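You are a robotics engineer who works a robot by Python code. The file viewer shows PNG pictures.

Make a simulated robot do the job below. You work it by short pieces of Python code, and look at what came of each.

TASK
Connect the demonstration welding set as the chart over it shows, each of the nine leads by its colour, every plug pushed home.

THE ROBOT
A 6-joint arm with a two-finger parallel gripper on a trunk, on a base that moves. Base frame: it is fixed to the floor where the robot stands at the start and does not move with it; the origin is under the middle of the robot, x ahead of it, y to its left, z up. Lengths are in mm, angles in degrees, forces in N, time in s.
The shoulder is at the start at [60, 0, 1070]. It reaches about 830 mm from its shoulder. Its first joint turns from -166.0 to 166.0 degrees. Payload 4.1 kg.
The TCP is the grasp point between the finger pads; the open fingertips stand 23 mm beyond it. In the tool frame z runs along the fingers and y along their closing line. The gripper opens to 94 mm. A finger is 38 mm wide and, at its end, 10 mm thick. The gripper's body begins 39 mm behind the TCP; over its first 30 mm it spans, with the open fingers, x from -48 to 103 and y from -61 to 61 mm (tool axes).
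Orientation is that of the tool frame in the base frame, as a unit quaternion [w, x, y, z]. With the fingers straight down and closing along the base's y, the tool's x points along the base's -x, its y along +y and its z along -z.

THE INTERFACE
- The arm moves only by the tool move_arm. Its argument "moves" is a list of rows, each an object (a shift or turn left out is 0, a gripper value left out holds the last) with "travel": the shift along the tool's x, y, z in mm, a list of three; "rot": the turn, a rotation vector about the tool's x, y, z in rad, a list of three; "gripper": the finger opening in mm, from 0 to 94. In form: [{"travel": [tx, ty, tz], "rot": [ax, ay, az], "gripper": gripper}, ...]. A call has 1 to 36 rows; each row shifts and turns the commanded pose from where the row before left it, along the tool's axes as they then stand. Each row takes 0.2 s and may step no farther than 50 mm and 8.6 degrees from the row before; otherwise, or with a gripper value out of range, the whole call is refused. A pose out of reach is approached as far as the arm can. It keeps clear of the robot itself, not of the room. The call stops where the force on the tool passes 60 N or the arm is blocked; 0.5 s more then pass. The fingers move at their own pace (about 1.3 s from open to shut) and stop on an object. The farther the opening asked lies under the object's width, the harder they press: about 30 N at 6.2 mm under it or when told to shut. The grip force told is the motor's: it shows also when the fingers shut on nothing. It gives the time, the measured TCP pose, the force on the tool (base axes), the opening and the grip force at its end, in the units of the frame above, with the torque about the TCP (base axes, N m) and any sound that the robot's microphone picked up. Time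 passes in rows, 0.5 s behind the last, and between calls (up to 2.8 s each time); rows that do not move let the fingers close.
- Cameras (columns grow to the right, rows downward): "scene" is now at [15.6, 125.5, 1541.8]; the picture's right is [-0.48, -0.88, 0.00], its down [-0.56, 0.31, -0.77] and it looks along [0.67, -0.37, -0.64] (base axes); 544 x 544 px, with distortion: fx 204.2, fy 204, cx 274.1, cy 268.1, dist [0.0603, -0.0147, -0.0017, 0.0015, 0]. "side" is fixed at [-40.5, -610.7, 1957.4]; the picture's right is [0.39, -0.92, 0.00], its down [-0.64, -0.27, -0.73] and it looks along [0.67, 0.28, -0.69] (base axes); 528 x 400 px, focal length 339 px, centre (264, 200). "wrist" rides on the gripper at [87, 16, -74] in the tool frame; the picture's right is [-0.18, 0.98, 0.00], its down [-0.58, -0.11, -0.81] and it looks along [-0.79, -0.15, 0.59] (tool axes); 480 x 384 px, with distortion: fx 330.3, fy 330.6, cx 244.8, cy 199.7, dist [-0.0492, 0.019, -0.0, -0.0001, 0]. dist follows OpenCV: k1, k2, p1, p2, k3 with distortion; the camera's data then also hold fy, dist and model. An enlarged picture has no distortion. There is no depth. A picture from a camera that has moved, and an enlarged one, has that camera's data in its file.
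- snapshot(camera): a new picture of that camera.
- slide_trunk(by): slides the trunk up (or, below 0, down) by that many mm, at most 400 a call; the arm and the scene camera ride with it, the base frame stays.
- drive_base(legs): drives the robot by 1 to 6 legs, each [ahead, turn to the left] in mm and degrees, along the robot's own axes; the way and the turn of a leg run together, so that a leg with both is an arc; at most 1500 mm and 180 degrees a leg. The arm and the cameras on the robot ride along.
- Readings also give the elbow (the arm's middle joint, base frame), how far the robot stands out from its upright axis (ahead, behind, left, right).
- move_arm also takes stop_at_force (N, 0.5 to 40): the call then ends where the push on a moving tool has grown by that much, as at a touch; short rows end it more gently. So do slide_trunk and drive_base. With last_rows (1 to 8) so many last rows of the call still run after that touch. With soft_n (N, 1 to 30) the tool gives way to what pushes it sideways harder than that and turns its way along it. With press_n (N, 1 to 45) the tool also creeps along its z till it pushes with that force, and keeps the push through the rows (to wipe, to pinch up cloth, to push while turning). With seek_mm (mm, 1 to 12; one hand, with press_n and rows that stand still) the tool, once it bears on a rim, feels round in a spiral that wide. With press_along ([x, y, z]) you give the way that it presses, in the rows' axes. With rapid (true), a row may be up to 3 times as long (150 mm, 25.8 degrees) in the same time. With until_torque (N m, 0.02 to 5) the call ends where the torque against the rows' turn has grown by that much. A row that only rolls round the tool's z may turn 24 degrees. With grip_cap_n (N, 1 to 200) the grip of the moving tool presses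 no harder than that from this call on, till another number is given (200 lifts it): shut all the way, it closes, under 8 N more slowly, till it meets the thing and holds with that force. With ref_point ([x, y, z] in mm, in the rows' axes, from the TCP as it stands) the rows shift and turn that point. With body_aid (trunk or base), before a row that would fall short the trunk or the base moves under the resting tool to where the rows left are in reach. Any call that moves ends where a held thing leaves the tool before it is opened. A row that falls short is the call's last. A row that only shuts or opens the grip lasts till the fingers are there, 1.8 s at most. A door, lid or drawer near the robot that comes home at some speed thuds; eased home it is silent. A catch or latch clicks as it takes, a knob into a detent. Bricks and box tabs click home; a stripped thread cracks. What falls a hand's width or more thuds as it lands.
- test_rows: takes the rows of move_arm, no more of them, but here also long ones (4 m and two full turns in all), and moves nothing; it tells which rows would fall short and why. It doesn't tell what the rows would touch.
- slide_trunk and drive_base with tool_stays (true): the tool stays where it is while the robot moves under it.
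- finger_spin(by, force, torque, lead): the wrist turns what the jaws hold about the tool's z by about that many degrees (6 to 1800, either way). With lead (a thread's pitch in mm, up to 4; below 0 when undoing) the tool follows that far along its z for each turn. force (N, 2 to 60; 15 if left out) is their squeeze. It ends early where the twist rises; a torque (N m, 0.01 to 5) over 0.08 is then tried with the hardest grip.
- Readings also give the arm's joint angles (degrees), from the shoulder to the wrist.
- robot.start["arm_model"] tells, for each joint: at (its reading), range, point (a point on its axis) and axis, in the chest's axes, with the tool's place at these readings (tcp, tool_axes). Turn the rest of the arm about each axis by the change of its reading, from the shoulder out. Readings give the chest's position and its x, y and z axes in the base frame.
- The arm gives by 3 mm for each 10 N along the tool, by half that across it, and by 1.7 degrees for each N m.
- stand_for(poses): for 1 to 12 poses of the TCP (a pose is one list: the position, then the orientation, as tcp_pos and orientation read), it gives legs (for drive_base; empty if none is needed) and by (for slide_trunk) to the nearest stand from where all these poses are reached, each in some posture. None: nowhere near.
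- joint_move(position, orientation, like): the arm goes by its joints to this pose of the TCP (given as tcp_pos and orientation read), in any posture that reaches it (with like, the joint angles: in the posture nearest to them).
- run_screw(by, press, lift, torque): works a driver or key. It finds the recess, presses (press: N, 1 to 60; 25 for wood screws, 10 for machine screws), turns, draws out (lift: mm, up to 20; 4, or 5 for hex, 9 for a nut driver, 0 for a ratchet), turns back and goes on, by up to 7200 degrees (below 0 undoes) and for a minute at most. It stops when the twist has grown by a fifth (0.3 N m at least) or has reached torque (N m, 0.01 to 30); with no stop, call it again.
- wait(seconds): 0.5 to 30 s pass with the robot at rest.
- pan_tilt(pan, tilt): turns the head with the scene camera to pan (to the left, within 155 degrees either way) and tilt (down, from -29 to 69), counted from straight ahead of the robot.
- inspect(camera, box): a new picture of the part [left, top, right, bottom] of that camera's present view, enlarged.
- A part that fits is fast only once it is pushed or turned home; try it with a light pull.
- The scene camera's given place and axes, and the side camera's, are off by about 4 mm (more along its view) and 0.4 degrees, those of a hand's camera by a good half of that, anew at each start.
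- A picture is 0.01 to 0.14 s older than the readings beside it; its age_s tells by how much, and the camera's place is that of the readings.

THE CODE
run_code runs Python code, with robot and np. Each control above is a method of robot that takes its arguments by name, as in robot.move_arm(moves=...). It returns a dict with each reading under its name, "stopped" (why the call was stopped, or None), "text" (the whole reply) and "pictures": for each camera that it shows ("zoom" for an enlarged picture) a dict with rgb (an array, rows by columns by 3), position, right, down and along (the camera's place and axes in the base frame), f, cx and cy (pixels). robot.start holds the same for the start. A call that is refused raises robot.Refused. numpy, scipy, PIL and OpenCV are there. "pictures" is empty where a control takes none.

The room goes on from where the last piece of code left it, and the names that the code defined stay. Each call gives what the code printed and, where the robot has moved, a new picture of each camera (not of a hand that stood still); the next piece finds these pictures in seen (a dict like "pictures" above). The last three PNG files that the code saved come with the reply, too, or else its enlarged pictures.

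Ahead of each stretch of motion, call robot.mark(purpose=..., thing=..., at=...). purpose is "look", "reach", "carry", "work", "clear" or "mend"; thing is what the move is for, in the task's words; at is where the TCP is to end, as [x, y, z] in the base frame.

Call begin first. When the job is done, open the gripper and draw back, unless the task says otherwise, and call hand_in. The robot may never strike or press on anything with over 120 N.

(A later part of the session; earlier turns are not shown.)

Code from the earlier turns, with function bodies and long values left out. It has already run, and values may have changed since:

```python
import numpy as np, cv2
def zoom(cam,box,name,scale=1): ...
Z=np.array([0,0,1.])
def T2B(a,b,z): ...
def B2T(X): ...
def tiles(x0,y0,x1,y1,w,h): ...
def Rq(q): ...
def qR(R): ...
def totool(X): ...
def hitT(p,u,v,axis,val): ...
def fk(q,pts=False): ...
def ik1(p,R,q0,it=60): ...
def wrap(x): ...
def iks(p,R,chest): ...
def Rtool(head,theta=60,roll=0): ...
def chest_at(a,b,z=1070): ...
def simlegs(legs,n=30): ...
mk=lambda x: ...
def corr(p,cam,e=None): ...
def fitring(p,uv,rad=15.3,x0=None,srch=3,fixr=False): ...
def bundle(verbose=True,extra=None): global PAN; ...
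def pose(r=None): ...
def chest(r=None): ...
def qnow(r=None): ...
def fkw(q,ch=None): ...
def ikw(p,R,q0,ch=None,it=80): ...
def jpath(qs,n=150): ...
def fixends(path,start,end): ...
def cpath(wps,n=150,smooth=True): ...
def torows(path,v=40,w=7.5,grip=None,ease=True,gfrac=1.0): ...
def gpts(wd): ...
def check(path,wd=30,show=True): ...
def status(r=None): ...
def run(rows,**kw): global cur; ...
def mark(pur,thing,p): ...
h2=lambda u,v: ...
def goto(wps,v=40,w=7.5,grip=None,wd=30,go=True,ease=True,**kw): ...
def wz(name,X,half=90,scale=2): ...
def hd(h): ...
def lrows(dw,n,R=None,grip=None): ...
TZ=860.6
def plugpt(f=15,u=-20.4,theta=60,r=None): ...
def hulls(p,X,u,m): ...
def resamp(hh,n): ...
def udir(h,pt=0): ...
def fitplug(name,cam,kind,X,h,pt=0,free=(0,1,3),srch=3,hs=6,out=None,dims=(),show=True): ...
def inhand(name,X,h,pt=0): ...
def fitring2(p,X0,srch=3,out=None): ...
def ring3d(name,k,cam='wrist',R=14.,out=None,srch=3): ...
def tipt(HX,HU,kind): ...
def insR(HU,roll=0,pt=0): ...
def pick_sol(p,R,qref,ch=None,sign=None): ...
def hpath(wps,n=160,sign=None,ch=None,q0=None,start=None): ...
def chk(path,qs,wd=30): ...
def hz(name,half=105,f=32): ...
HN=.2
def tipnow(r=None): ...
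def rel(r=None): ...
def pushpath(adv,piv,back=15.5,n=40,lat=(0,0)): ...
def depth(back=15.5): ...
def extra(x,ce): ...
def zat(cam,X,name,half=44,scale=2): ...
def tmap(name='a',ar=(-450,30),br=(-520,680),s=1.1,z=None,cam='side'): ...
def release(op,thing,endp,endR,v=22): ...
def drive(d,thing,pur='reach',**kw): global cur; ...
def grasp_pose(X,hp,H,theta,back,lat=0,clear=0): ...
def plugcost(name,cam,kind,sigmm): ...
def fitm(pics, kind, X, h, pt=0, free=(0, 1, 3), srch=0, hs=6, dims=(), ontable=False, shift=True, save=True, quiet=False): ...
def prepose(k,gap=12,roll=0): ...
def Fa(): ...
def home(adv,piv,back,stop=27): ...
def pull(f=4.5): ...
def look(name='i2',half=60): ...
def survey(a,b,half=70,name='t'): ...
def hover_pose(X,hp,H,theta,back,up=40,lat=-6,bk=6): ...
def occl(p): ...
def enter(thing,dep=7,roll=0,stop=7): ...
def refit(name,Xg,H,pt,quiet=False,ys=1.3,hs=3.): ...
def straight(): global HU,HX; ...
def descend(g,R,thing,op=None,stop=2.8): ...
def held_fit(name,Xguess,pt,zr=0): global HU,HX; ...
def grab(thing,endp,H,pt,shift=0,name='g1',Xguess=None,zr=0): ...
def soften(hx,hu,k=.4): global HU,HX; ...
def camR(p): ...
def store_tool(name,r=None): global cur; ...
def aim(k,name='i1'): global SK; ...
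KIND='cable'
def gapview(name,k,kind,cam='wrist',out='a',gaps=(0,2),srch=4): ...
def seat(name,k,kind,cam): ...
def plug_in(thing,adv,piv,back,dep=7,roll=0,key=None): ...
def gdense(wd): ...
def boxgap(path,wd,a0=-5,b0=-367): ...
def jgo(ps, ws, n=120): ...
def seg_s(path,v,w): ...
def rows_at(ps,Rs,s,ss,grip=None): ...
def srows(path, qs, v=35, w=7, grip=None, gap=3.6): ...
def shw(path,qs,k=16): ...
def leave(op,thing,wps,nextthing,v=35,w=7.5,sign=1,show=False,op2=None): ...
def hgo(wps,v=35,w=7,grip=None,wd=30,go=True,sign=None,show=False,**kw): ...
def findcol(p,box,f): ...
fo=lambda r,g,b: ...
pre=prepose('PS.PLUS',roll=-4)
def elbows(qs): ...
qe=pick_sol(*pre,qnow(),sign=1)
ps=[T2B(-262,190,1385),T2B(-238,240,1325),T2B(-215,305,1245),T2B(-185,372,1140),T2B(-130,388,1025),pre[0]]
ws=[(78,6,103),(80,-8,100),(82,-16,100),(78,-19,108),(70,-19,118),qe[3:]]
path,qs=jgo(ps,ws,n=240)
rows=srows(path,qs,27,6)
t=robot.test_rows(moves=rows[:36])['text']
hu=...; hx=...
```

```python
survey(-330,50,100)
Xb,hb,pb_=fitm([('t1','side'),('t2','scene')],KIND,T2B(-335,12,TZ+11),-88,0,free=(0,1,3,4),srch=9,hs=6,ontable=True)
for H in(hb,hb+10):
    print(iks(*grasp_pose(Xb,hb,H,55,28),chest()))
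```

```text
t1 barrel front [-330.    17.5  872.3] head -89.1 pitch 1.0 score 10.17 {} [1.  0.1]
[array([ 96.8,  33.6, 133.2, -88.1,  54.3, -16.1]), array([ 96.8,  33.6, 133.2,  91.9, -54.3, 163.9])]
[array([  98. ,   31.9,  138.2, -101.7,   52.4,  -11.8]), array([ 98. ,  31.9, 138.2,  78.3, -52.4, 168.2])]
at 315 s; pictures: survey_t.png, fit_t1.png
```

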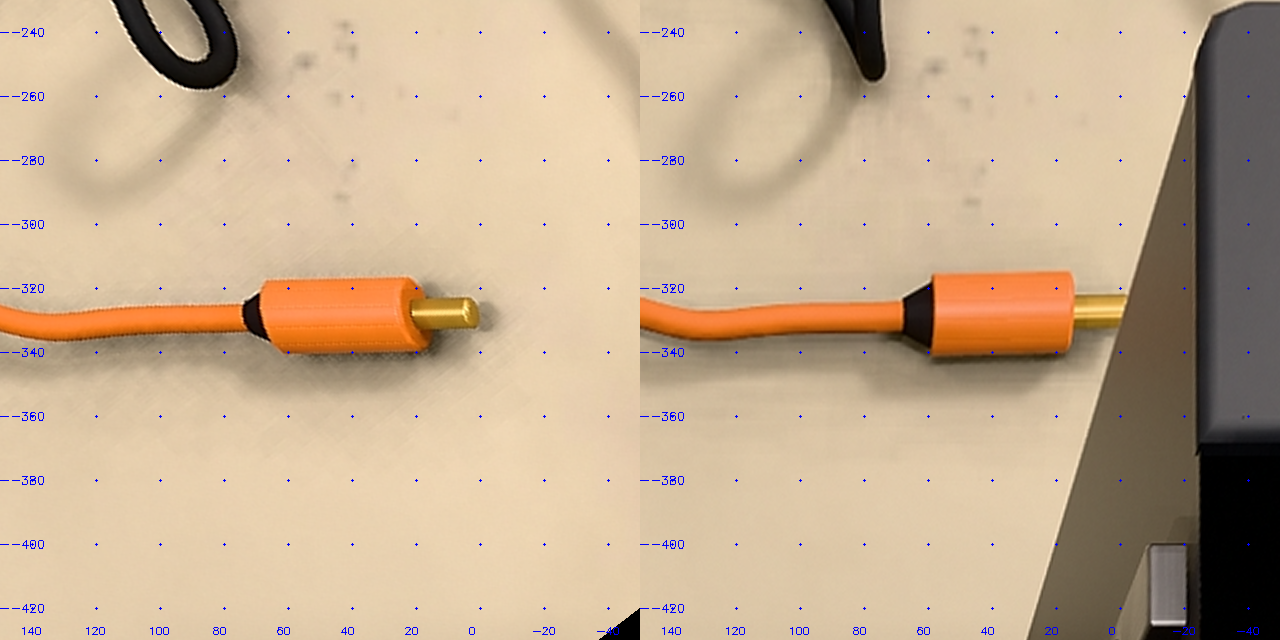

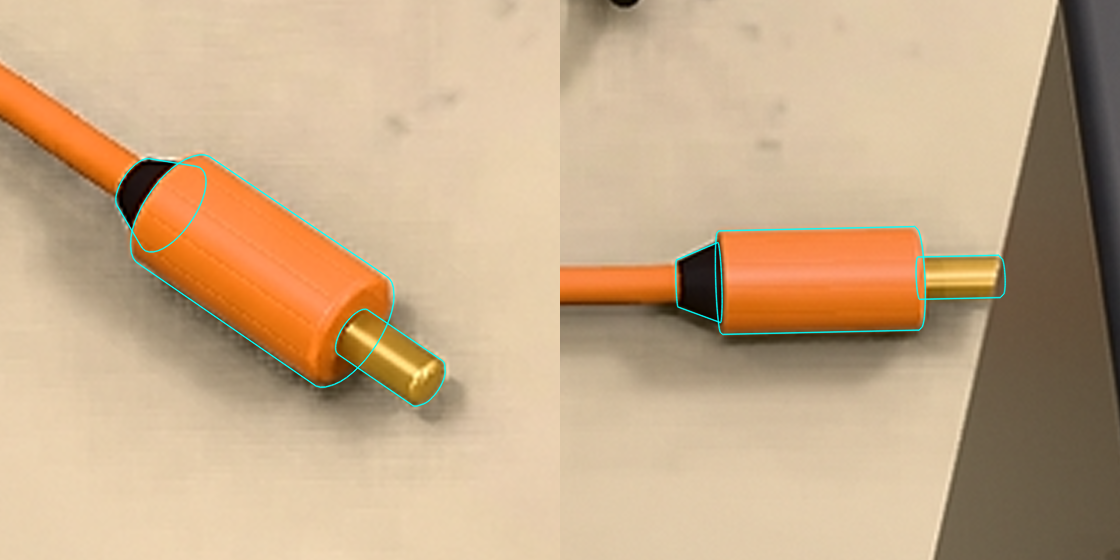

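```python
hv=hover_pose(Xb,hb,hb,55,28,lat=-5,up=42)
wps=[(T2B(-125,375,1025),None),(T2B(-230,240,1050),None),(T2B(-305,100,1000),None),hv]
p,R=pose();path,qs=hpath([(p-hd(HN)*18+Z*24,R)]+wps,sign=1);chk(path,qs,32);shw(path,qs)
leave(32,'orange cable, first plug',wps,'orange cable, second plug',op2=34)
wz('k1',Xb-hd(hb)*12,100)
X,h_,pt_=fitm([('k1','wrist')],KIND,Xb,hb,0,srch=3,hs=3,ontable=True)
```

```text
panel gap f/b, table gap f/b [ 1.5 16.8 41.4 60.7] limit margin 6.4 j1 max 96 end q [ 95.8  24.8 135.9  97.1 -55.1 156.5]
[[ -39.5  381.   937.    -0.4   52.4   71.2   43.6   94.4   69.6  -21.   118.4]
 [ -74.7  380.4  981.3   -1.2   52.6   69.9   33.7  103.1   73.6  -21.6  116.4]
 [-115.6  377.1 1020.4   -3.2   53.3   68.2   23.6  112.    77.1  -22.9  116.7]
 [-154.1  356.3 1034.9   -7.3   52.6   68.1   16.1  120.    80.5  -24.7  117.6]
 [-188.4  310.3 1044.6  -15.1   52.2   70.9    8.9  127.6   83.7  -27.2  119.2]
 [-219.3  257.3 1049.6  -25.3   52.2   75.2    3.2  133.8   86.8  -30.4  121.8]
 [-247.7  209.8 1047.   -36.5   52.1   79.4    0.   138.1   89.6  -34.1  125.6]
 [-273.2  159.  1032.2  -50.    51.5   84.9    0.8  140.3   92.   -38.5  130.8]
 [-296.5  113.7 1009.6  -64.2   51.2   90.2    5.1  140.5   94.2  -43.5  137.7]
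 [-317.9   81.6  978.2  -77.5   52.2   93.7   12.6  139.3   95.9  -49.2  146.4]
 [-335.7   59.7  930.8  -89.1   55.    95.8   24.8  135.9   97.1  -55.1  156.5]]
panel gap f/b, table gap f/b [ 1.5 16.8 41.4 60.7] limit margin 6.4 j1 max 96 end q [ 95.8  24.8 135.9  97.1 -55.1 156.5]
t 316.6 stop: None | tcp [-40.5 381.6 934.1] head -0.2 theta 52.1 roll -7.3 | F(a,b,z) [ 0.6 -0.4  0.7] w 32.0 gf 0.0 q [ 71.3  43.8  94.2  69.7 -20.8 118.2] chest z 1069.2
   >> mean force: [0.19, -0.24, 0.42]
   >> joints allow a turn about the tool's z of: [50.0, -290.0]
t 320.9 stop: None | tcp [-340.6   61.3  927.1] head -89.2 theta 54.9 roll 0.5 | F(a,b,z) [ 0.1 -0.4 -0.9] w 34.0 gf 0.1 q [ 95.6  25.1 136.7  96.4 -55.  158.3] chest z 1069.2
   >> joints allow a turn about the tool's z of: [10.0, -330.0]
k1 barrel front [-330.7   14.2  871.6] head -88.5 pitch 0.0 score 4.84 {} []
at 321 s; pictures: scene, wrist, side, fit_k1.png
```

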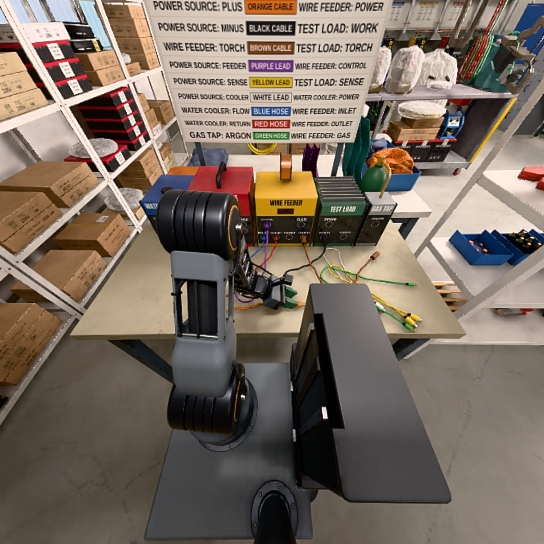

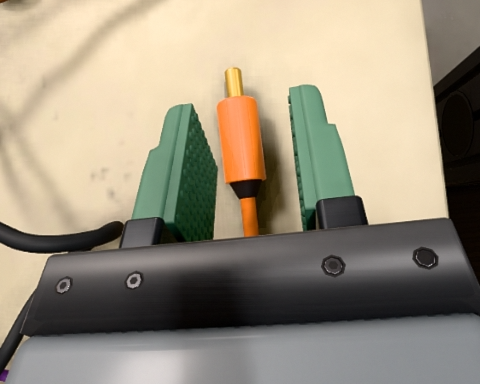

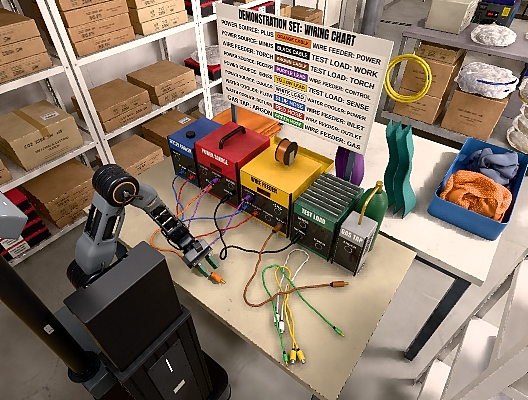

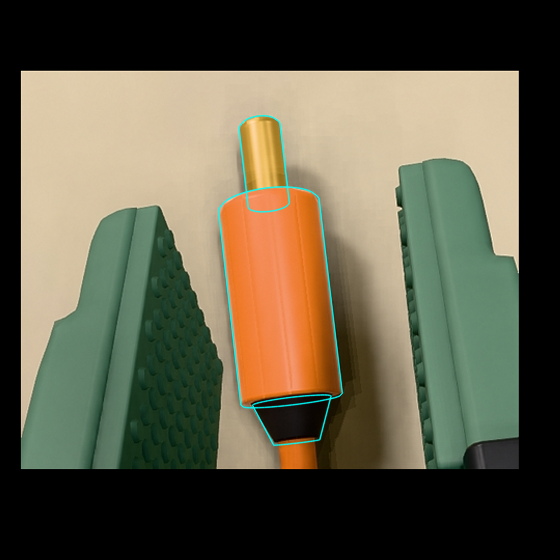

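```python
g,Rg=grasp_pose(X,h_,h_,55,28,0)
if descend(g,Rg,'orange cable, second plug'):
    grab('orange cable, second plug',T2B(-42,47.2,936),h_,0,Xguess=X)
    straight()
    for roll in(4,0,-4):
        pre=prepose('WF.POWER',roll=roll);print(roll,iks(*pre,chest()))
```

```text
t 323.9 stop: stopped in row 13: the force on the tool changed by as much as was asked; the commanded pose now lies on the row's line, as far along as the tool got | tcp [-331.1   52.4  888.1] head -88.5 theta 55.0 roll 0.1 | F(a,b,z) [-0.3  0.   1.1] w 33.9 gf 0.1 q [ 97.1  33.6 133.1  91.1 -54.2 163.8] chest z 1069.2
   >> joints allow a turn about the tool's z of: [10.0, -330.0]
   >> stopped in row 13: the force on the tool changed by as much as was asked; the commanded pose now lies on the row's line, as far along as the tool got
above aim by -0.7
t 325.0 stop: None | tcp [-331.1   52.4  888.1] head -88.5 theta 55.0 roll -0.1 | F(a,b,z) [0.8 0.8 0.7] w 20.4 gf 30.1 q [ 97.1  33.6 133.1  91.3 -54.2 163.5] chest z 1069.2
   >> mean force: [0.36, 0.01, 0.42]
   >> joints allow a turn about the tool's z of: [10.0, -330.0]
g1 [6.41, 0.0, 39.11] [0.574, -0.008, 0.819] corner ahead of barrel -6.0 score 4.09
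4 [array([114.7,  41.8,  99.5, 119.2,  25.6,  46.5]), array([ 114.7,   41.8,   99.5,  -60.8,  -25.6, -133.5])]
0 [array([113.8,  41.3, 100.4, 125.4,  23.8,  38. ]), array([ 113.8,   41.3,  100.4,  -54.6,  -23.8, -142. ])]
-4 [array([112.9,  41. , 101.2, 132.7,  22.4,  28.5]), array([ 112.9,   41. ,  101.2,  -47.3,  -22.4, -151.5])]
at 325 s; pictures: scene, wrist, side, g1.png
```

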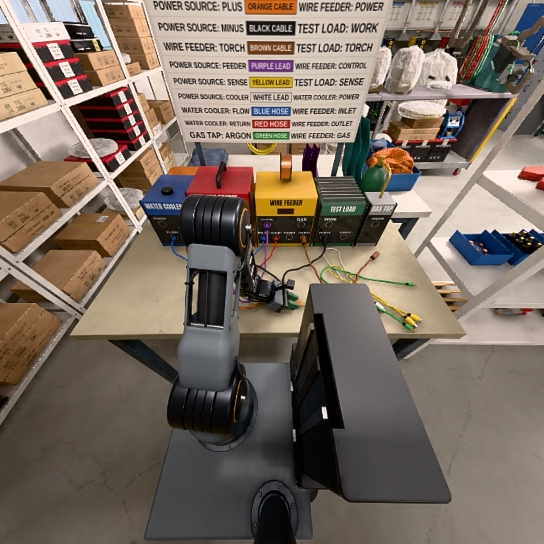

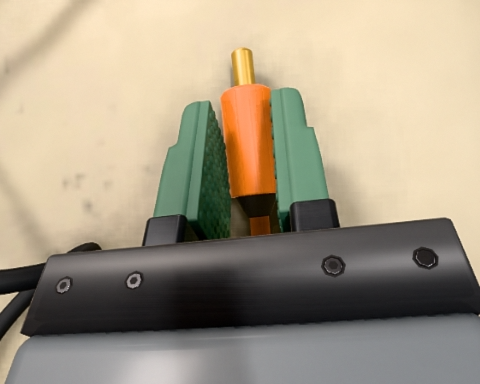

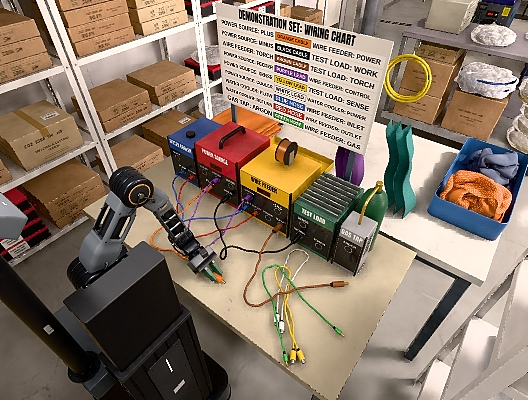

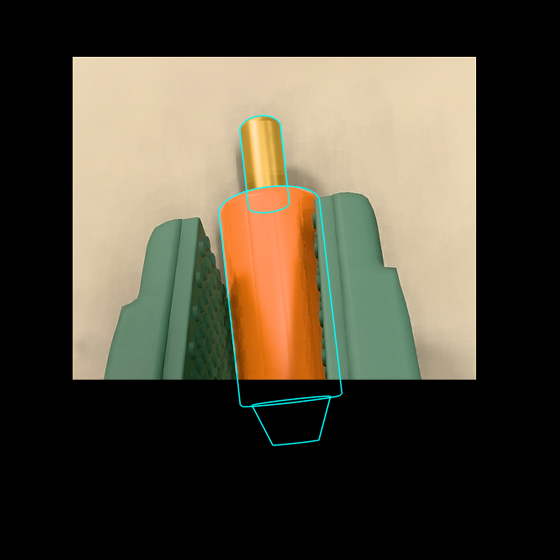

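```python
pre=prepose('WF.POWER',roll=2);p,R=pose()
wps=[(p+Z*35,R),(T2B(-290,50,990),None),(T2B(-190,45,1010),None),(T2B(-105,46,970),None),pre]
mark('carry','orange cable, second plug',pre[0])
hgo(wps,v=26,w=6.5,wd=21,sign=1,show=True)
if np.linalg.norm(pose()[0]-pre[0])<7: hx,hu=aim('WF.POWER')
```

```text
panel gap f/b, table gap f/b [36.  57.  -0.6 18.7] limit margin 8.8 j1 max 114 end q [114.2  41.6 100.  122.2  24.7  42.4]
crossing joint5 -3.5 -> 3.7, joint4 118, step 18 mm
[[-330.4   51.1  888.8  -88.6   55.    97.2   33.6  132.8   91.5  -54.2  163.2]
 [-330.4   51.1  924.5  -88.6   55.    97.2   26.6  134.2   95.5  -54.5  156.3]
 [-318.    50.8  960.6  -86.7   53.9   97.5   20.   133.4   99.   -53.4  147.5]
 [-293.5   50.1  988.   -83.1   51.4   98.3   16.3  130.1  102.5  -50.3  137.9]
 [-264.4   48.7  999.2  -77.4   47.7   99.7   15.9  125.6  105.9  -45.1  127.4]
 [-226.8   46.4 1007.   -69.3   44.3  101.4   17.2  120.2  109.1  -38.   115.9]
 [-189.9   45.  1010.   -58.6   41.9  103.5   19.2  115.4  112.1  -28.9  103.3]
 [-155.9   45.  1001.6  -45.6   40.9  105.9   22.6  111.5  115.   -18.    89.6]
 [-123.3   45.6  982.8  -30.7   42.3  108.6   27.8  107.7  117.7   -5.2   74.8]
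 [ -94.8   46.2  961.7  -14.7   47.3  111.5   34.   104.   120.1    9.4   58.7]
 [ -72.3   46.7  936.1    0.2   55.   114.2   41.6  100.   122.2   24.7   42.4]]
t 329.7 stop: None | tcp [-72.5  46.6 936.5] head 0.3 theta 55.2 roll 2.0 | F(a,b,z) [ 0.2  0.6 -1.4] w 20.4 gf 30.0 q [114.3  41.4 100.5 122.7  25.   41.8] chest z 1069.2
   >> joints allow a turn about the tool's z of: [130.0, -210.0]
i1 WF.POWER on plane [ -6.6  45.2 923.3] r 13.24 hw 1.18 score 77 by size [ -3.6  45.8 918.3]
i1 [6.14, 0.33, 38.69] [0.574, -0.002, 0.819] corner ahead of barrel -5.5 score 3.52
tip moved in hand [-0.3 -0.  -0.4] tip rel [-13.5   1.9   1.1]
at 330 s; pictures: scene, wrist, side, i1.png
```

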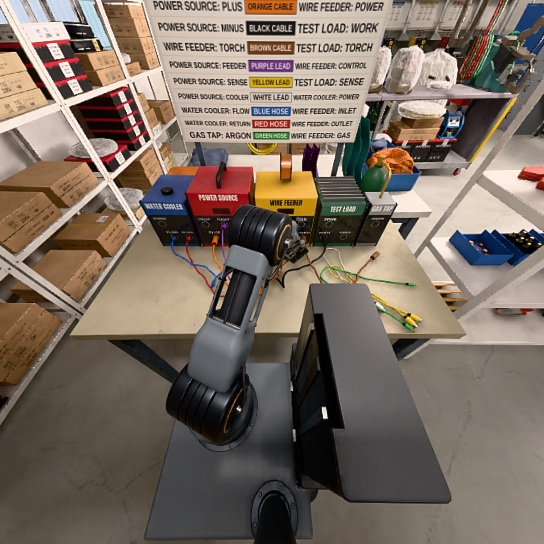

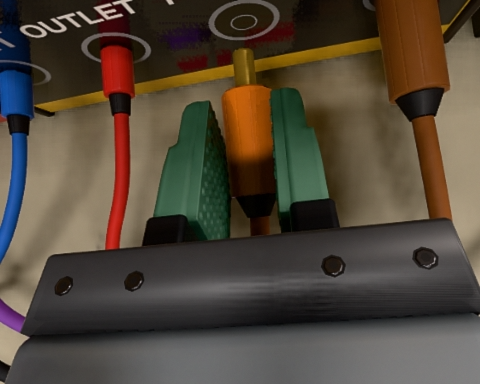

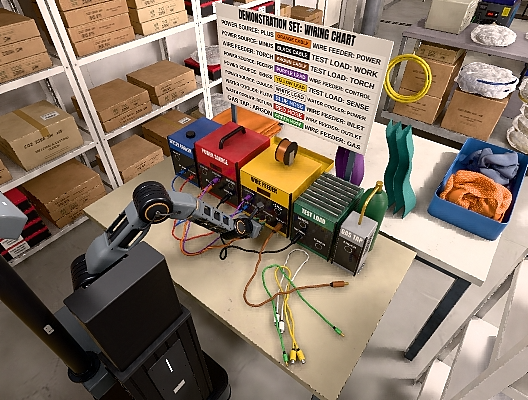

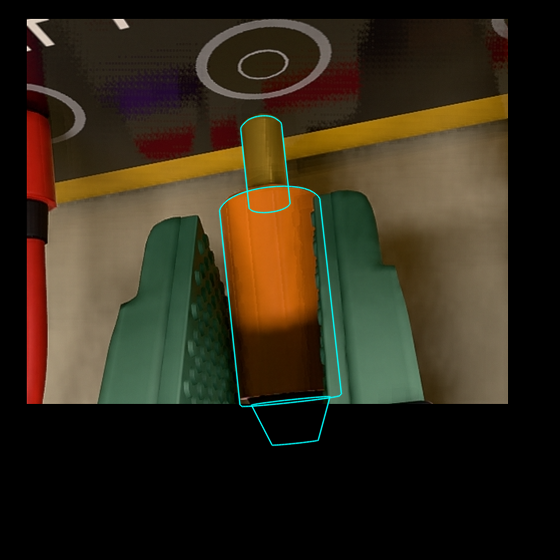

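```python
soften(hx,hu)
plug_in('orange cable, second plug',22.5,0,30,dep=9,roll=2,key='WF.POWER')
```

```text
t 332.0 stop: None | tcp [-51.1  45.4 936.5] head 0.2 theta 54.9 roll 2.0 | F(a,b,z) [-4.6  1.9  1.7] w 20.4 gf 30.1 q [113.4  44.1  94.9 117.8  22.7  47.8] chest z 1069.2
   >> joints allow a turn about the tool's z of: [120.0, -220.0]
tip rel [5.9 0.1 0.7]
t 334.6 stop: None | tcp [-40.3  46.3 935.4] head 0.1 theta 53.5 roll 2.0 | F(a,b,z) [-28.8   0.8   2.1] w 21.1 gf 29.1 q [112.7  46.1  90.6 110.6  20.5  55.7] chest z 1069.0
   >> joints allow a turn about the tool's z of: [120.0, -220.0]
   >> heard: snap
depth [16.3  0.9 -0.5] [0.11, 0.48, 0.11]
t 335.7 stop: None | tcp [-40.3  45.5 934.1] head 0.1 theta 54.8 roll 2.0 | F(a,b,z) [ 5.6 -2.2 -0.8] w 20.7 gf 29.8 q [112.9  45.5  92.3 116.5  21.7  49.8] chest z 1070.3
   >> mean force: [4.24, -4.6, -1.33]
   >> joints allow a turn about the tool's z of: [120.0, -220.0]
[-2.6  1.4]
at 336 s; pictures: scene, wrist, side, i2.png
```

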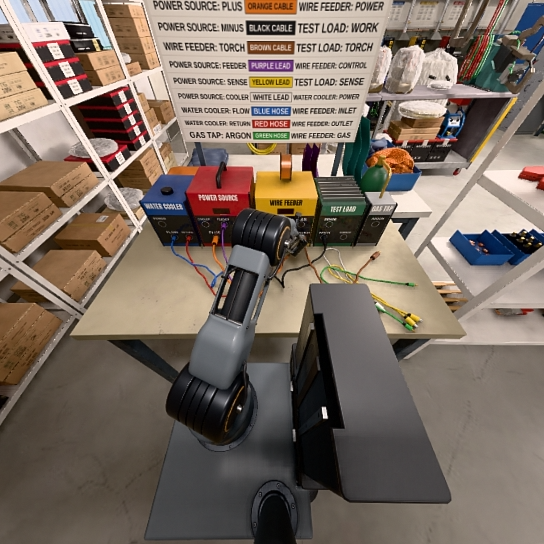

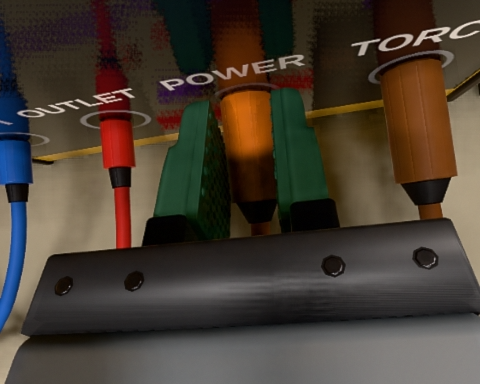

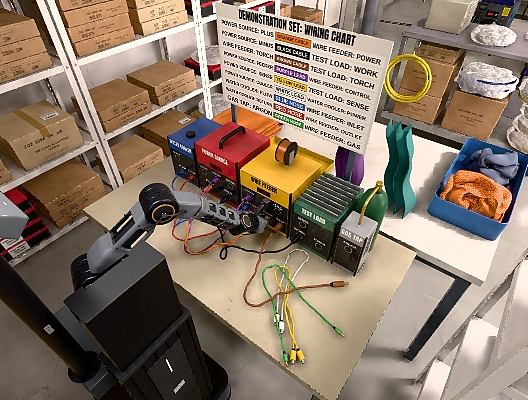

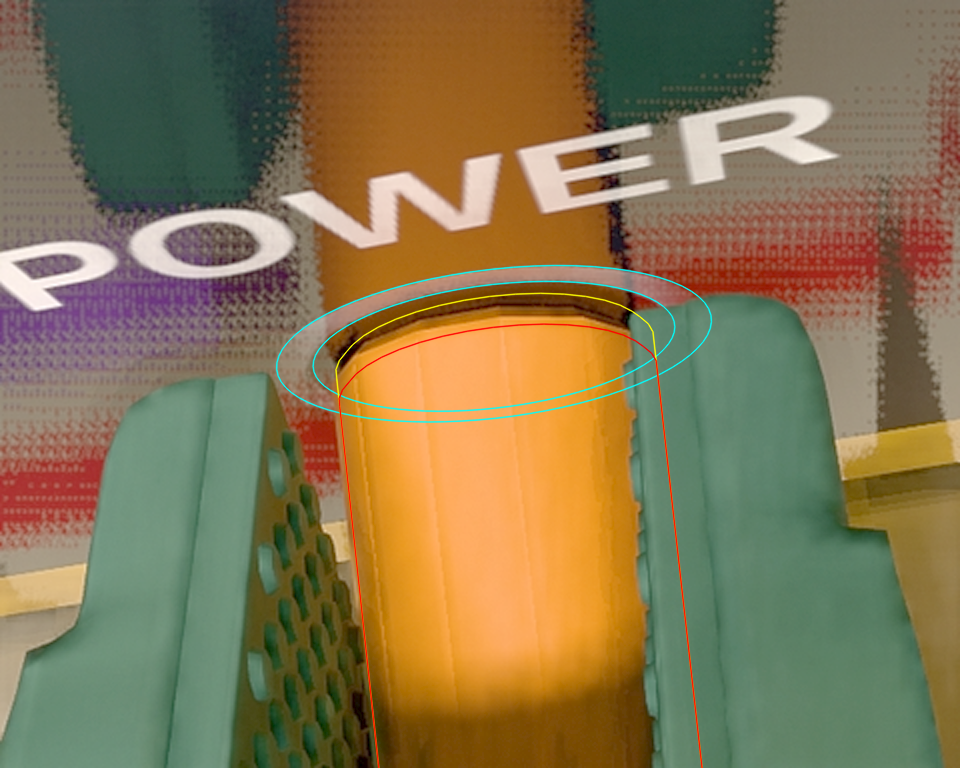

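```python
_=tmap(br=(-520,200),s=1.9)
survey(-80,-330,80)
Xb,hb,pb_=fitm([('t1','side'),('t2','scene')],KIND,T2B(-60,-348,TZ+11),-48,0,free=(0,1,3,4),srch=9,hs=6,ontable=True)
for bb in(-150,-120,-100):
  for H in(hb,hb+10,hb+20):
    print(bb,round(H),iks(*grasp_pose(Xb,hb,H,55,28),chest_at(-647,bb)))
```

```text
t1 barrel front [ -63.9 -347.8  871.6] head -46.8 pitch -0.9 score 10.47 {} [0.3 0. ]
-150 -47 [array([ 105.3,   48.5,   97.6, -121.3,   30.1,  -35.6]), array([105.3,  48.5,  97.6,  58.7, -30.1, 144.4])]
-150 -37 [array([ 108.3,   47.2,  100.4, -143.3,   25.8,  -23. ]), array([108.3,  47.2, 100.4,  36.7, -25.8, 157. ])]
-150 -27 []
-120 -47 [array([ 108.7,   49.6,   95.3, -124.1,   27.8,  -35.6]), array([108.7,  49.6,  95.3,  55.9, -27.8, 144.4])]
-120 -37 [array([ 111.7,   48.4,   97.8, -147.8,   23.6,  -21.2]), array([111.7,  48.4,  97.8,  32.2, -23.6, 158.8])]
-120 -27 []
-100 -47 [array([ 110.9,   50.4,   93.5, -125.8,   26.1,  -35.7]), array([110.9,  50.4,  93.5,  54.2, -26.1, 144.3])]
-100 -37 [array([ 113.9,   49.3,   95.8, -150.8,   22. ,  -19.9]), array([113.9,  49.3,  95.8,  29.2, -22. , 160.1])]
-100 -27 []
at 336 s; pictures: a.png, survey_t.png, fit_t1.png
```

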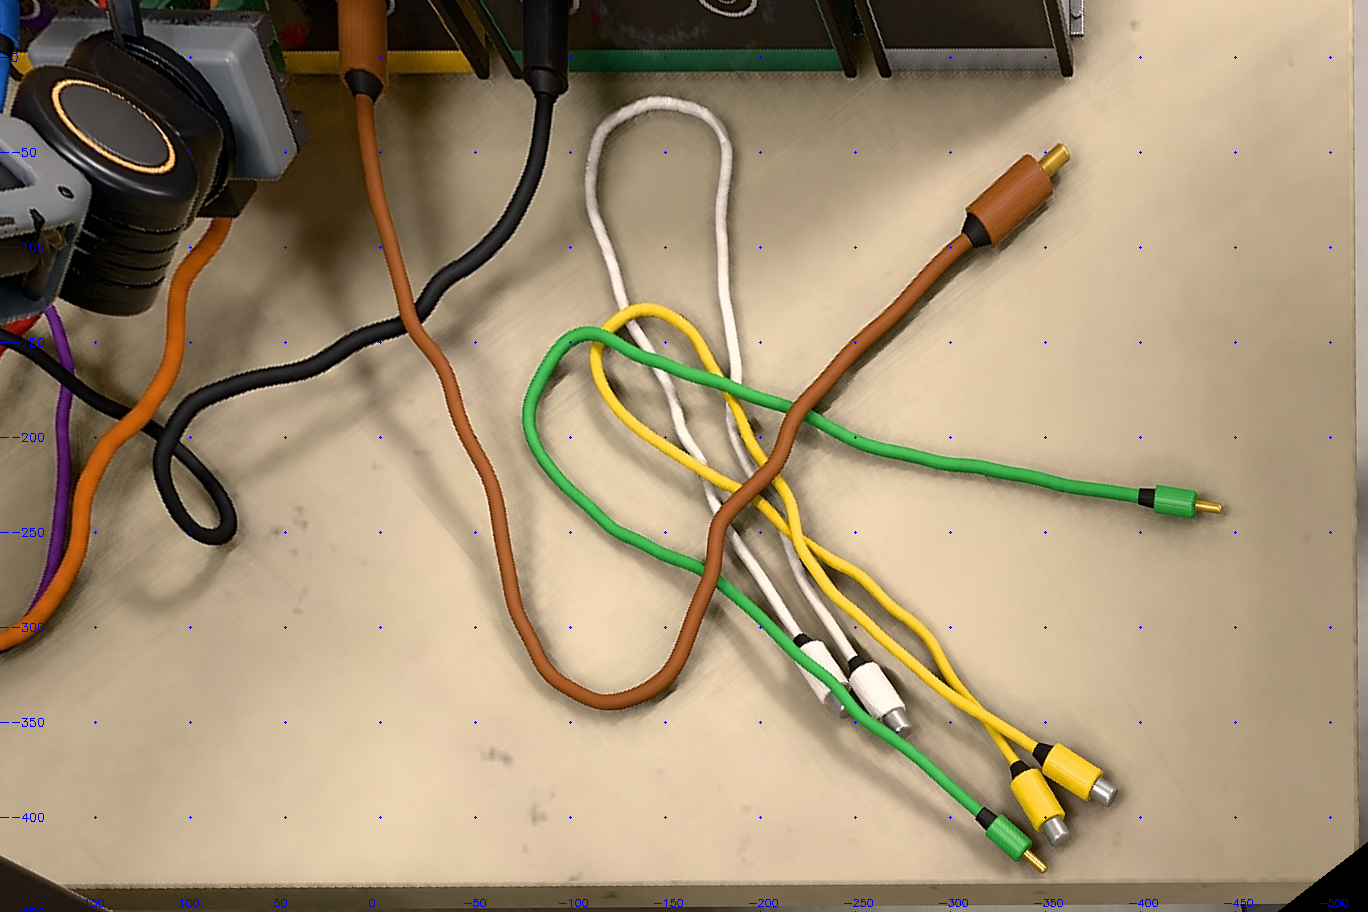

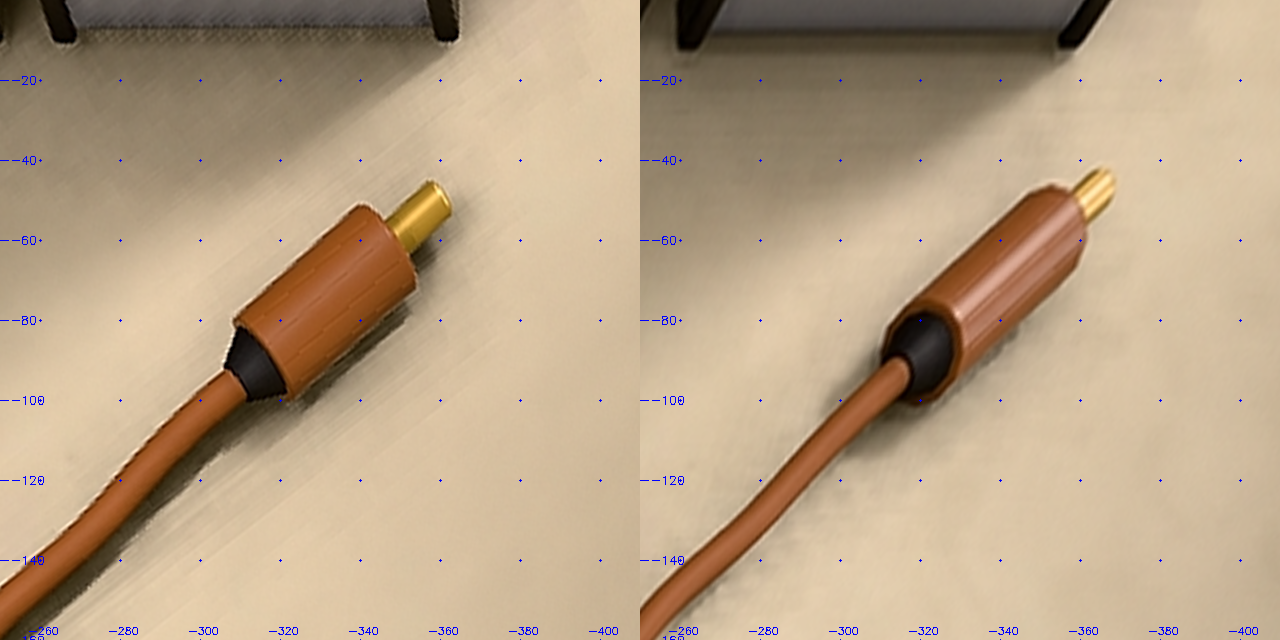

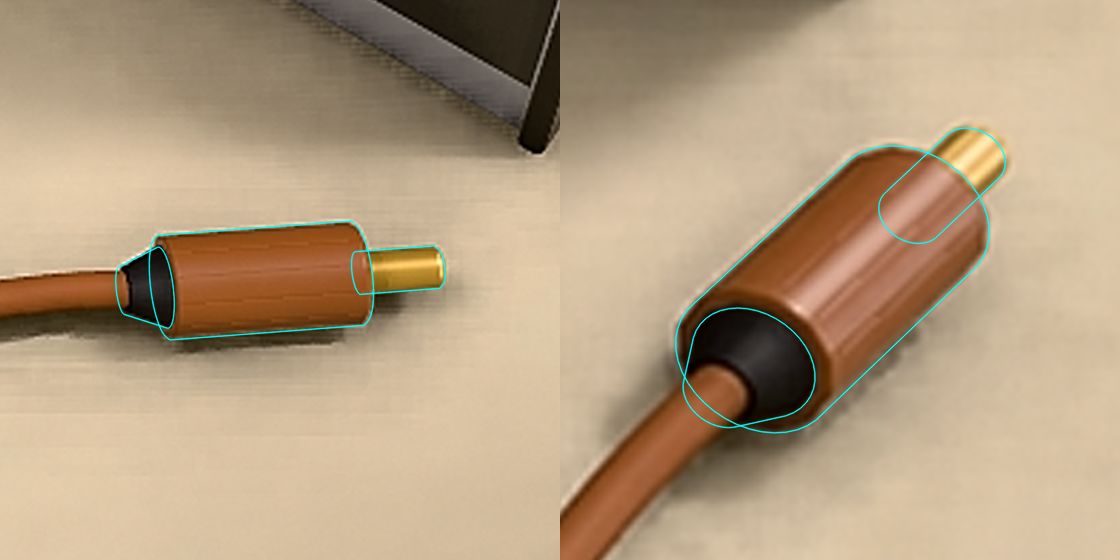

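```python
release(33,'orange cable, second plug',T2B(-115,75,1030),Rtool(-5,50))
drive(-325,'brown cable, second plug')
hv=hover_pose(Xb,hb,hb,55,28,lat=-5,up=42)
wps=[(T2B(-105,-290,990),None),hv]
hgo(wps,sign=1,wd=33,go=False,show=True)
```

```text
t 338.7 stop: None | tcp [-118.9   77.8 1027.1] head -4.9 theta 50.2 roll -0.1 | F(a,b,z) [-0.   0.4 -0.5] w 32.7 gf 0.1 q [110.7  21.8 111.3 100.9  12.   68.6] chest z 1069.8
   >> joints allow a turn about the tool's z of: [100.0, -240.0]
t 341.1 stop: None | tcp [-116.5 -250.6 1028.1] head -4.8 theta 50.2 roll -0.1 | F(a,b,z) [ 1.2 -0.3  0. ] w 32.7 gf 0.0 q [110.7  21.9 111.3 100.8  12.1  68.8] chest z 1070.4
base [-645.  -151.  1070.4] [200.7, -264.0, 75.4]
panel gap f/b, table gap f/b [51.7 68.5 41.4 60.7] limit margin 33.1 j1 max 111 end q [105.6  41.7 101.4  63.5 -28.5 138.9]
crossing joint5 3.6 -> -3.6, joint4 94, step 22 mm
[[-116.5 -250.6 1028.1   -4.8   50.2  110.9   22.   111.4  101.7   12.3   67.6]
 [-113.6 -260.5 1020.5   -9.4   48.4  110.5   23.4  109.9   97.9    8.2   74.8]
 [-110.9 -269.8 1012.5  -14.1   47.   110.1   25.   108.4   94.     4.1   82. ]
 [-108.3 -278.5 1003.9  -18.8   46.2  109.5   26.7  107.1   90.2   -0.    89.1]
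 [-106.1 -286.3  994.9  -23.4   46.   108.9   28.4  106.    86.3   -4.1   96.3]
 [-104.1 -293.3  985.4  -28.    46.3  108.3   30.3  105.    82.5   -8.2  103.5]
 [-102.2 -299.8  975.4  -32.3   47.2  107.6   32.3  104.1   78.6  -12.3  110.7]
 [-100.5 -305.9  964.8  -36.5   48.6  107.1   34.5  103.3   74.8  -16.5  117.8]
 [ -98.9 -311.4  953.7  -40.4   50.5  106.5   36.8  102.6   70.9  -20.6  125. ]
 [ -97.5 -316.4  942.1  -43.9   52.7  106.    39.3  101.9   67.1  -24.7  132.2]
 [ -96.4 -320.4  930.8  -46.8   55.   105.6   41.7  101.4   63.5  -28.5  138.9]]
9 rows ok
at 341 s; pictures: scene, wrist, side
```

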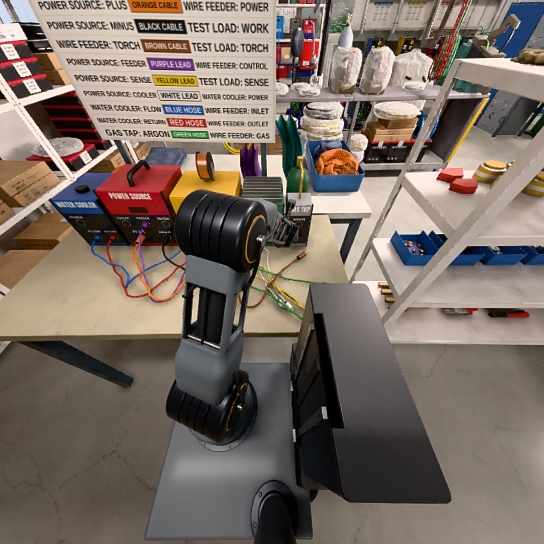

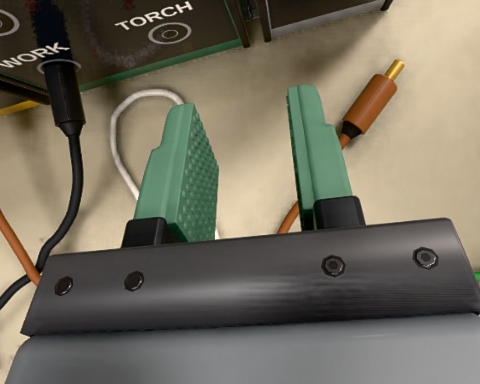

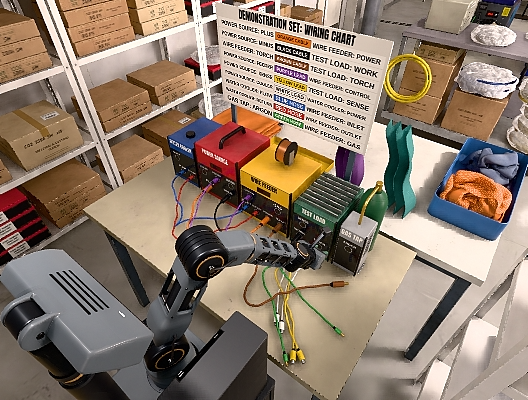

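```python
mark('reach','brown cable, second plug',hv[0]);hgo(wps,sign=1,wd=33)
wz('k1',Xb-hd(hb)*12,100)
X,h_,pt_=fitm([('k1','wrist')],KIND,Xb,hb,0,srch=4.5,hs=3,ontable=True)
if np.linalg.norm(X-Xb)<7 and abs(h_-hb)<4 and np.linalg.norm(pose()[0]-hv[0])<7:
    g,Rg=grasp_pose(X,h_,h_,55,28,0)
    if descend(g,Rg,'brown cable, second plug'):
        grab('brown cable, second plug',T2B(-42,-198.6,936),h_,0,Xguess=X)
        straight()
        for roll in(8,4,0):
            pre=prepose('TL.TORCH',roll=roll);print(roll,iks(*pre,chest()))
```

```text
panel gap f/b, table gap f/b [51.7 68.5 41.4 60.7] limit margin 33.1 j1 max 111 end q [105.6  41.7 101.4  63.5 -28.5 138.9]
crossing joint5 3.6 -> -3.6, joint4 94, step 22 mm
t 343.3 stop: None | tcp [ -95.5 -320.   931. ] head -46.9 theta 55.3 roll 0.1 | F(a,b,z) [-0.2  0.6  0.1] w 32.7 gf 0.1 q [105.4  41.6 101.3  63.5 -28.8 139.2] chest z 1069.3
   >> joints allow a turn about the tool's z of: [30.0, -310.0]
k1 barrel front [ -61.1 -352.3  871.6] head -46.5 pitch 0.0 score 3.72 {} []
t 346.4 stop: stopped in row 13: the force on the tool changed by as much as was asked; the commanded pose now lies on the row's line, as far along as the tool got | tcp [ -87.3 -323.9  889.1] head -46.8 theta 54.8 roll -0.2 | F(a,b,z) [-0.2 -0.3  0.5] w 32.7 gf 0.1 q [105.8  48.6  97.2  59.3 -29.7 143.5] chest z 1069.3
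   >> joints allow a turn about the tool's z of: [30.0, -310.0]
   >> stopped in row 13: the force on the tool changed by as much as was asked; the commanded pose now lies on the row's line, as far along as the tool got
above aim by 0.3
t 347.5 stop: None | tcp [ -87.4 -326.1  887.9] head -46.3 theta 54.8 roll -0.2 | F(a,b,z) [-0.5  0.4  0.5] w 20.7 gf 29.6 q [106.1  48.6  97.3  58.2 -29.4 144.1] chest z 1069.3
   >> mean force: [-0.1, -0.02, 0.18]
   >> joints allow a turn about the tool's z of: [30.0, -310.0]
g1 [6.18, 0.04, 38.68] [0.575, -0.013, 0.818] corner ahead of barrel -5.4 score 3.51
8 [array([106.6,  38.6, 106. , 133.4,  25.1,  40.5]), array([ 106.6,   38.6,  106. ,  -46.6,  -25.1, -139.5])]
4 [array([105.5,  38.2, 106.6, 139.9,  23.5,  31.8]), array([ 105.5,   38.2,  106.6,  -40.1,  -23.5, -148.2])]
0 [array([104.5,  37.9, 107.1, 147.5,  22.3,  22.1]), array([ 104.5,   37.9,  107.1,  -32.5,  -22.3, -157.9])]
at 348 s; pictures: scene, wrist, side, fit_k1.png, g1.png
```

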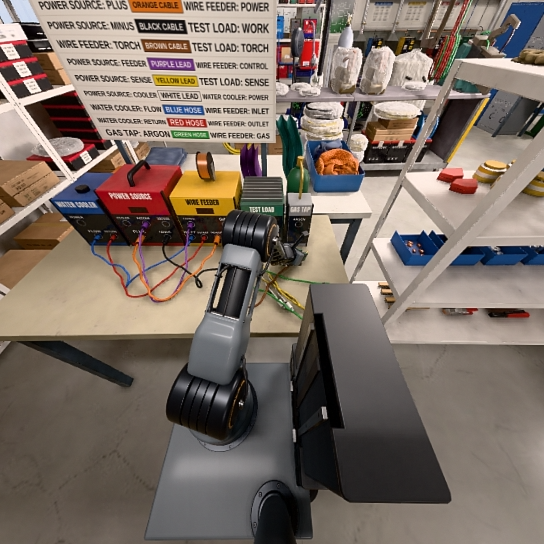

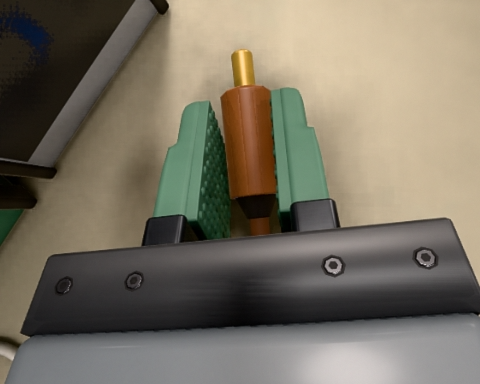

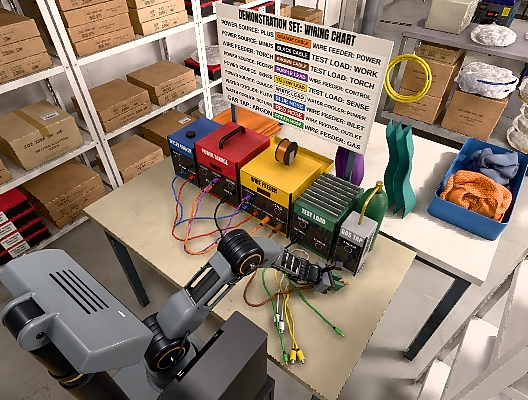

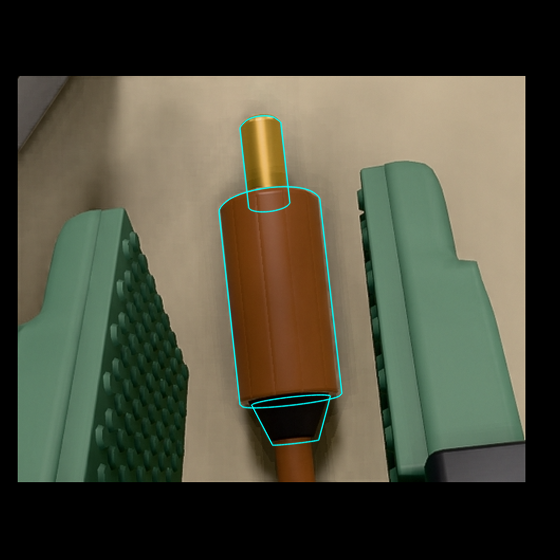

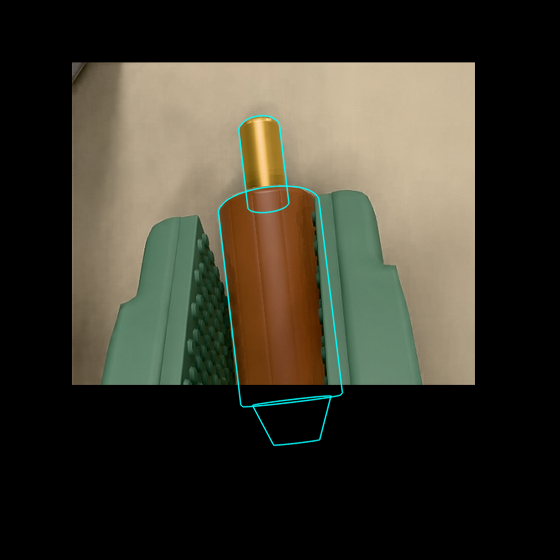

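```python
pre=prepose('TL.TORCH',roll=5);p,R=pose()
wps=[(p+Z*30,R),(T2B(-90,-280,950),None),(T2B(-88,-225,950),None),pre]
mark('carry','brown cable, second plug',pre[0])
hgo(wps,v=24,w=6.5,wd=21,sign=1,show=True)
if np.linalg.norm(pose()[0]-pre[0])<7: hx,hu=aim('TL.TORCH')
```

```text
panel gap f/b, table gap f/b [35.4 51.9 -0.1 19.3] limit margin 25.8 j1 max 106 end q [105.8  38.3 106.4 138.2  23.9  34.1]
crossing joint5 -3.8 -> 3.8, joint4 101, step 16 mm
[[ -85.  -326.1  889.3  -46.4   54.9  106.2   48.7   96.9   58.5  -29.2  143.7]
 [ -85.  -326.1  908.4  -46.5   55.2  106.1   46.1   97.7   60.9  -28.6  141.1]
 [ -85.1 -325.4  923.   -46.2   54.6  106.1   44.    98.    64.6  -27.3  136.8]
 [ -86.5 -314.4  936.2  -44.4   52.8  105.5   41.3   99.1   69.5  -25.   130.6]
 [ -88.6 -296.1  946.4  -40.8   49.9  104.5   38.4  100.7   75.6  -21.4  122.4]
 [ -90.1 -278.2  950.   -35.9   46.3  104.1   36.4  101.7   83.1  -16.5  112.3]
 [ -90.9 -260.5  950.   -29.8   43.1  104.2   35.1  102.6   91.8  -10.5  100.2]
 [ -90.6 -241.8  950.   -22.4   41.6  104.6   34.1  103.8  101.7   -3.4   86.2]
 [ -88.1 -225.5  950.   -14.3   43.3  105.3   33.8  105.1  112.9    4.9   70.2]
 [ -81.2 -211.7  945.3   -6.3   48.2  106.    35.2  106.   125.4   14.2   52.5]
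 [ -70.8 -200.1  936.1    0.2   55.   105.8   38.3  106.4  138.2   23.9   34.1]]
13 would fall short: row 9, 10, 11, 12, 13 (row 9: the arm can't take that pose from this posture; short by 8.0 mm and 4.0 degrees; another posture of the arm reaches the last pose; with body_aid the robot looks for a place from which the rows are in reach)
Traceback (most recent call last):
  File "code121", line 4, in <module>
    hgo(wps,v=24,w=6.5,wd=21,sign=1,show=True)
    ~~~^^^^^^^^^^^^^^^^^^^^^^^^^^^^^^^^^^^^^^^
  File "code97", line 14, in hgo
    if 'every row' not in t: print(len(rows),t);raise RuntimeError('reach')
                                                ^^^^^^^^^^^^^^^^^^^^^^^^^^^
RuntimeError: reach
at 348 s; pictures: scene, wrist, side
```

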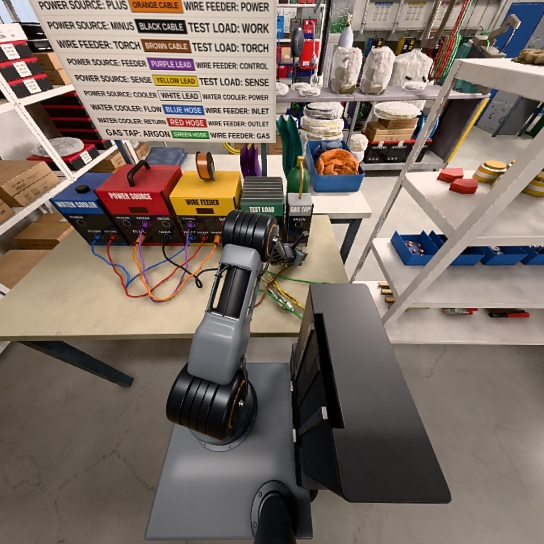

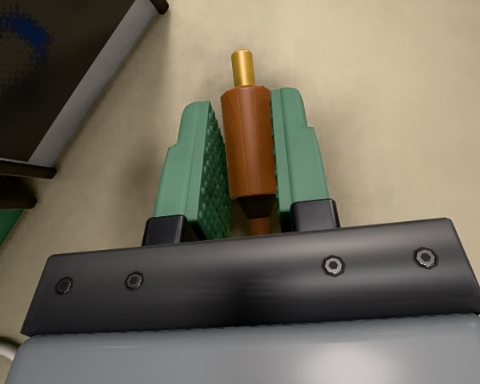

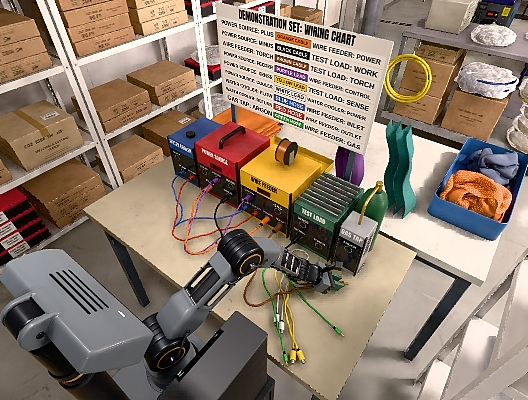

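```python
def wpath(wps,sign=1,n=200,w1c=None,half=7,bias=0):
    # like hpath, but joint 4 is held steady while joint 5 passes zero
    path,qs=hpath(wps,sign=sign,n=n);w2=qs[:,4];c=np.where(np.sign(w2[1:])!=np.sign(w2[:-1]))[0]
    if len(c)!=1: return path,qs
    c=c[0];w1c=np.clip(qs[c,3],65,115) if w1c is None else w1c
    lo=min(abs(w2[0]),abs(w2[:c+1]).max(),22)*.98;hi=min(abs(w2[-1]),abs(w2[c+1:]).max(),22)*.98
    lim=np.where(np.arange(n)<=c,lo,hi);hf=np.minimum(half,lim*.5)
    t=np.clip((np.abs(w2)-hf)/(lim-hf),0,1);k=1-t*t*(3-2*t)
    d=k*(w1c+bias*np.sign(w2)*0-qs[:,3]);ws=qs[:,3:].copy();ws[:,0]+=d;ws[:,2]-=d
    cp,cR=chest();out=[];q2=[]
    for (p,_),q,w_ in zip(path,qs,ws):
        q=q.copy();q[3:]=w_;pl=cR.T@(p-cp)
        for _ in range(30):
            f,R,o,ax=fk(q,True);e=pl-f
            if np.linalg.norm(e)<.01: break
            J=np.cross(ax[:3],f-o[:3]).T;dq=np.linalg.solve(J.T@J+10*np.eye(3),J.T@e);q[:3]+=np.degrees(dq*min(1,.2/np.abs(dq).max()))
        out.append((cp+cR@f,cR@R));q2.append(q)
    return out,np.array(q2)
def robust(rows,ds=(-.6,-.3,0,.3,.6)):
    res=[]
    for d in ds:
        r2=[{'rot':[0,float(np.radians(d)),0]}]+rows[:35]
        res.append('every row' in robot.test_rows(moves=r2)['text'])
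    return res
for w1c in(80,90,100,110):
    path,qs=wpath(wps,w1c=w1c);rows=srows(path,qs,24,6.5);print(w1c,len(rows),robust(rows,(-1.5,-1,-.5,0,.5,1,1.5)))
```

```text
crossing joint5 -3.8 -> 3.9, joint4 80, step 16 mm
80 14 [False, False, False, True, False, False, False]
crossing joint5 -3.8 -> 3.9, joint4 90, step 16 mm
90 14 [False, False, False, True, False, False, False]
crossing joint5 -3.8 -> 3.9, joint4 100, step 16 mm
100 14 [False, False, False, True, False, False, False]
crossing joint5 -3.8 -> 3.9, joint4 110, step 16 mm
110 14 [False, False, False, True, False, False, False]
at 348 s; pictures: scene, wrist, side
```

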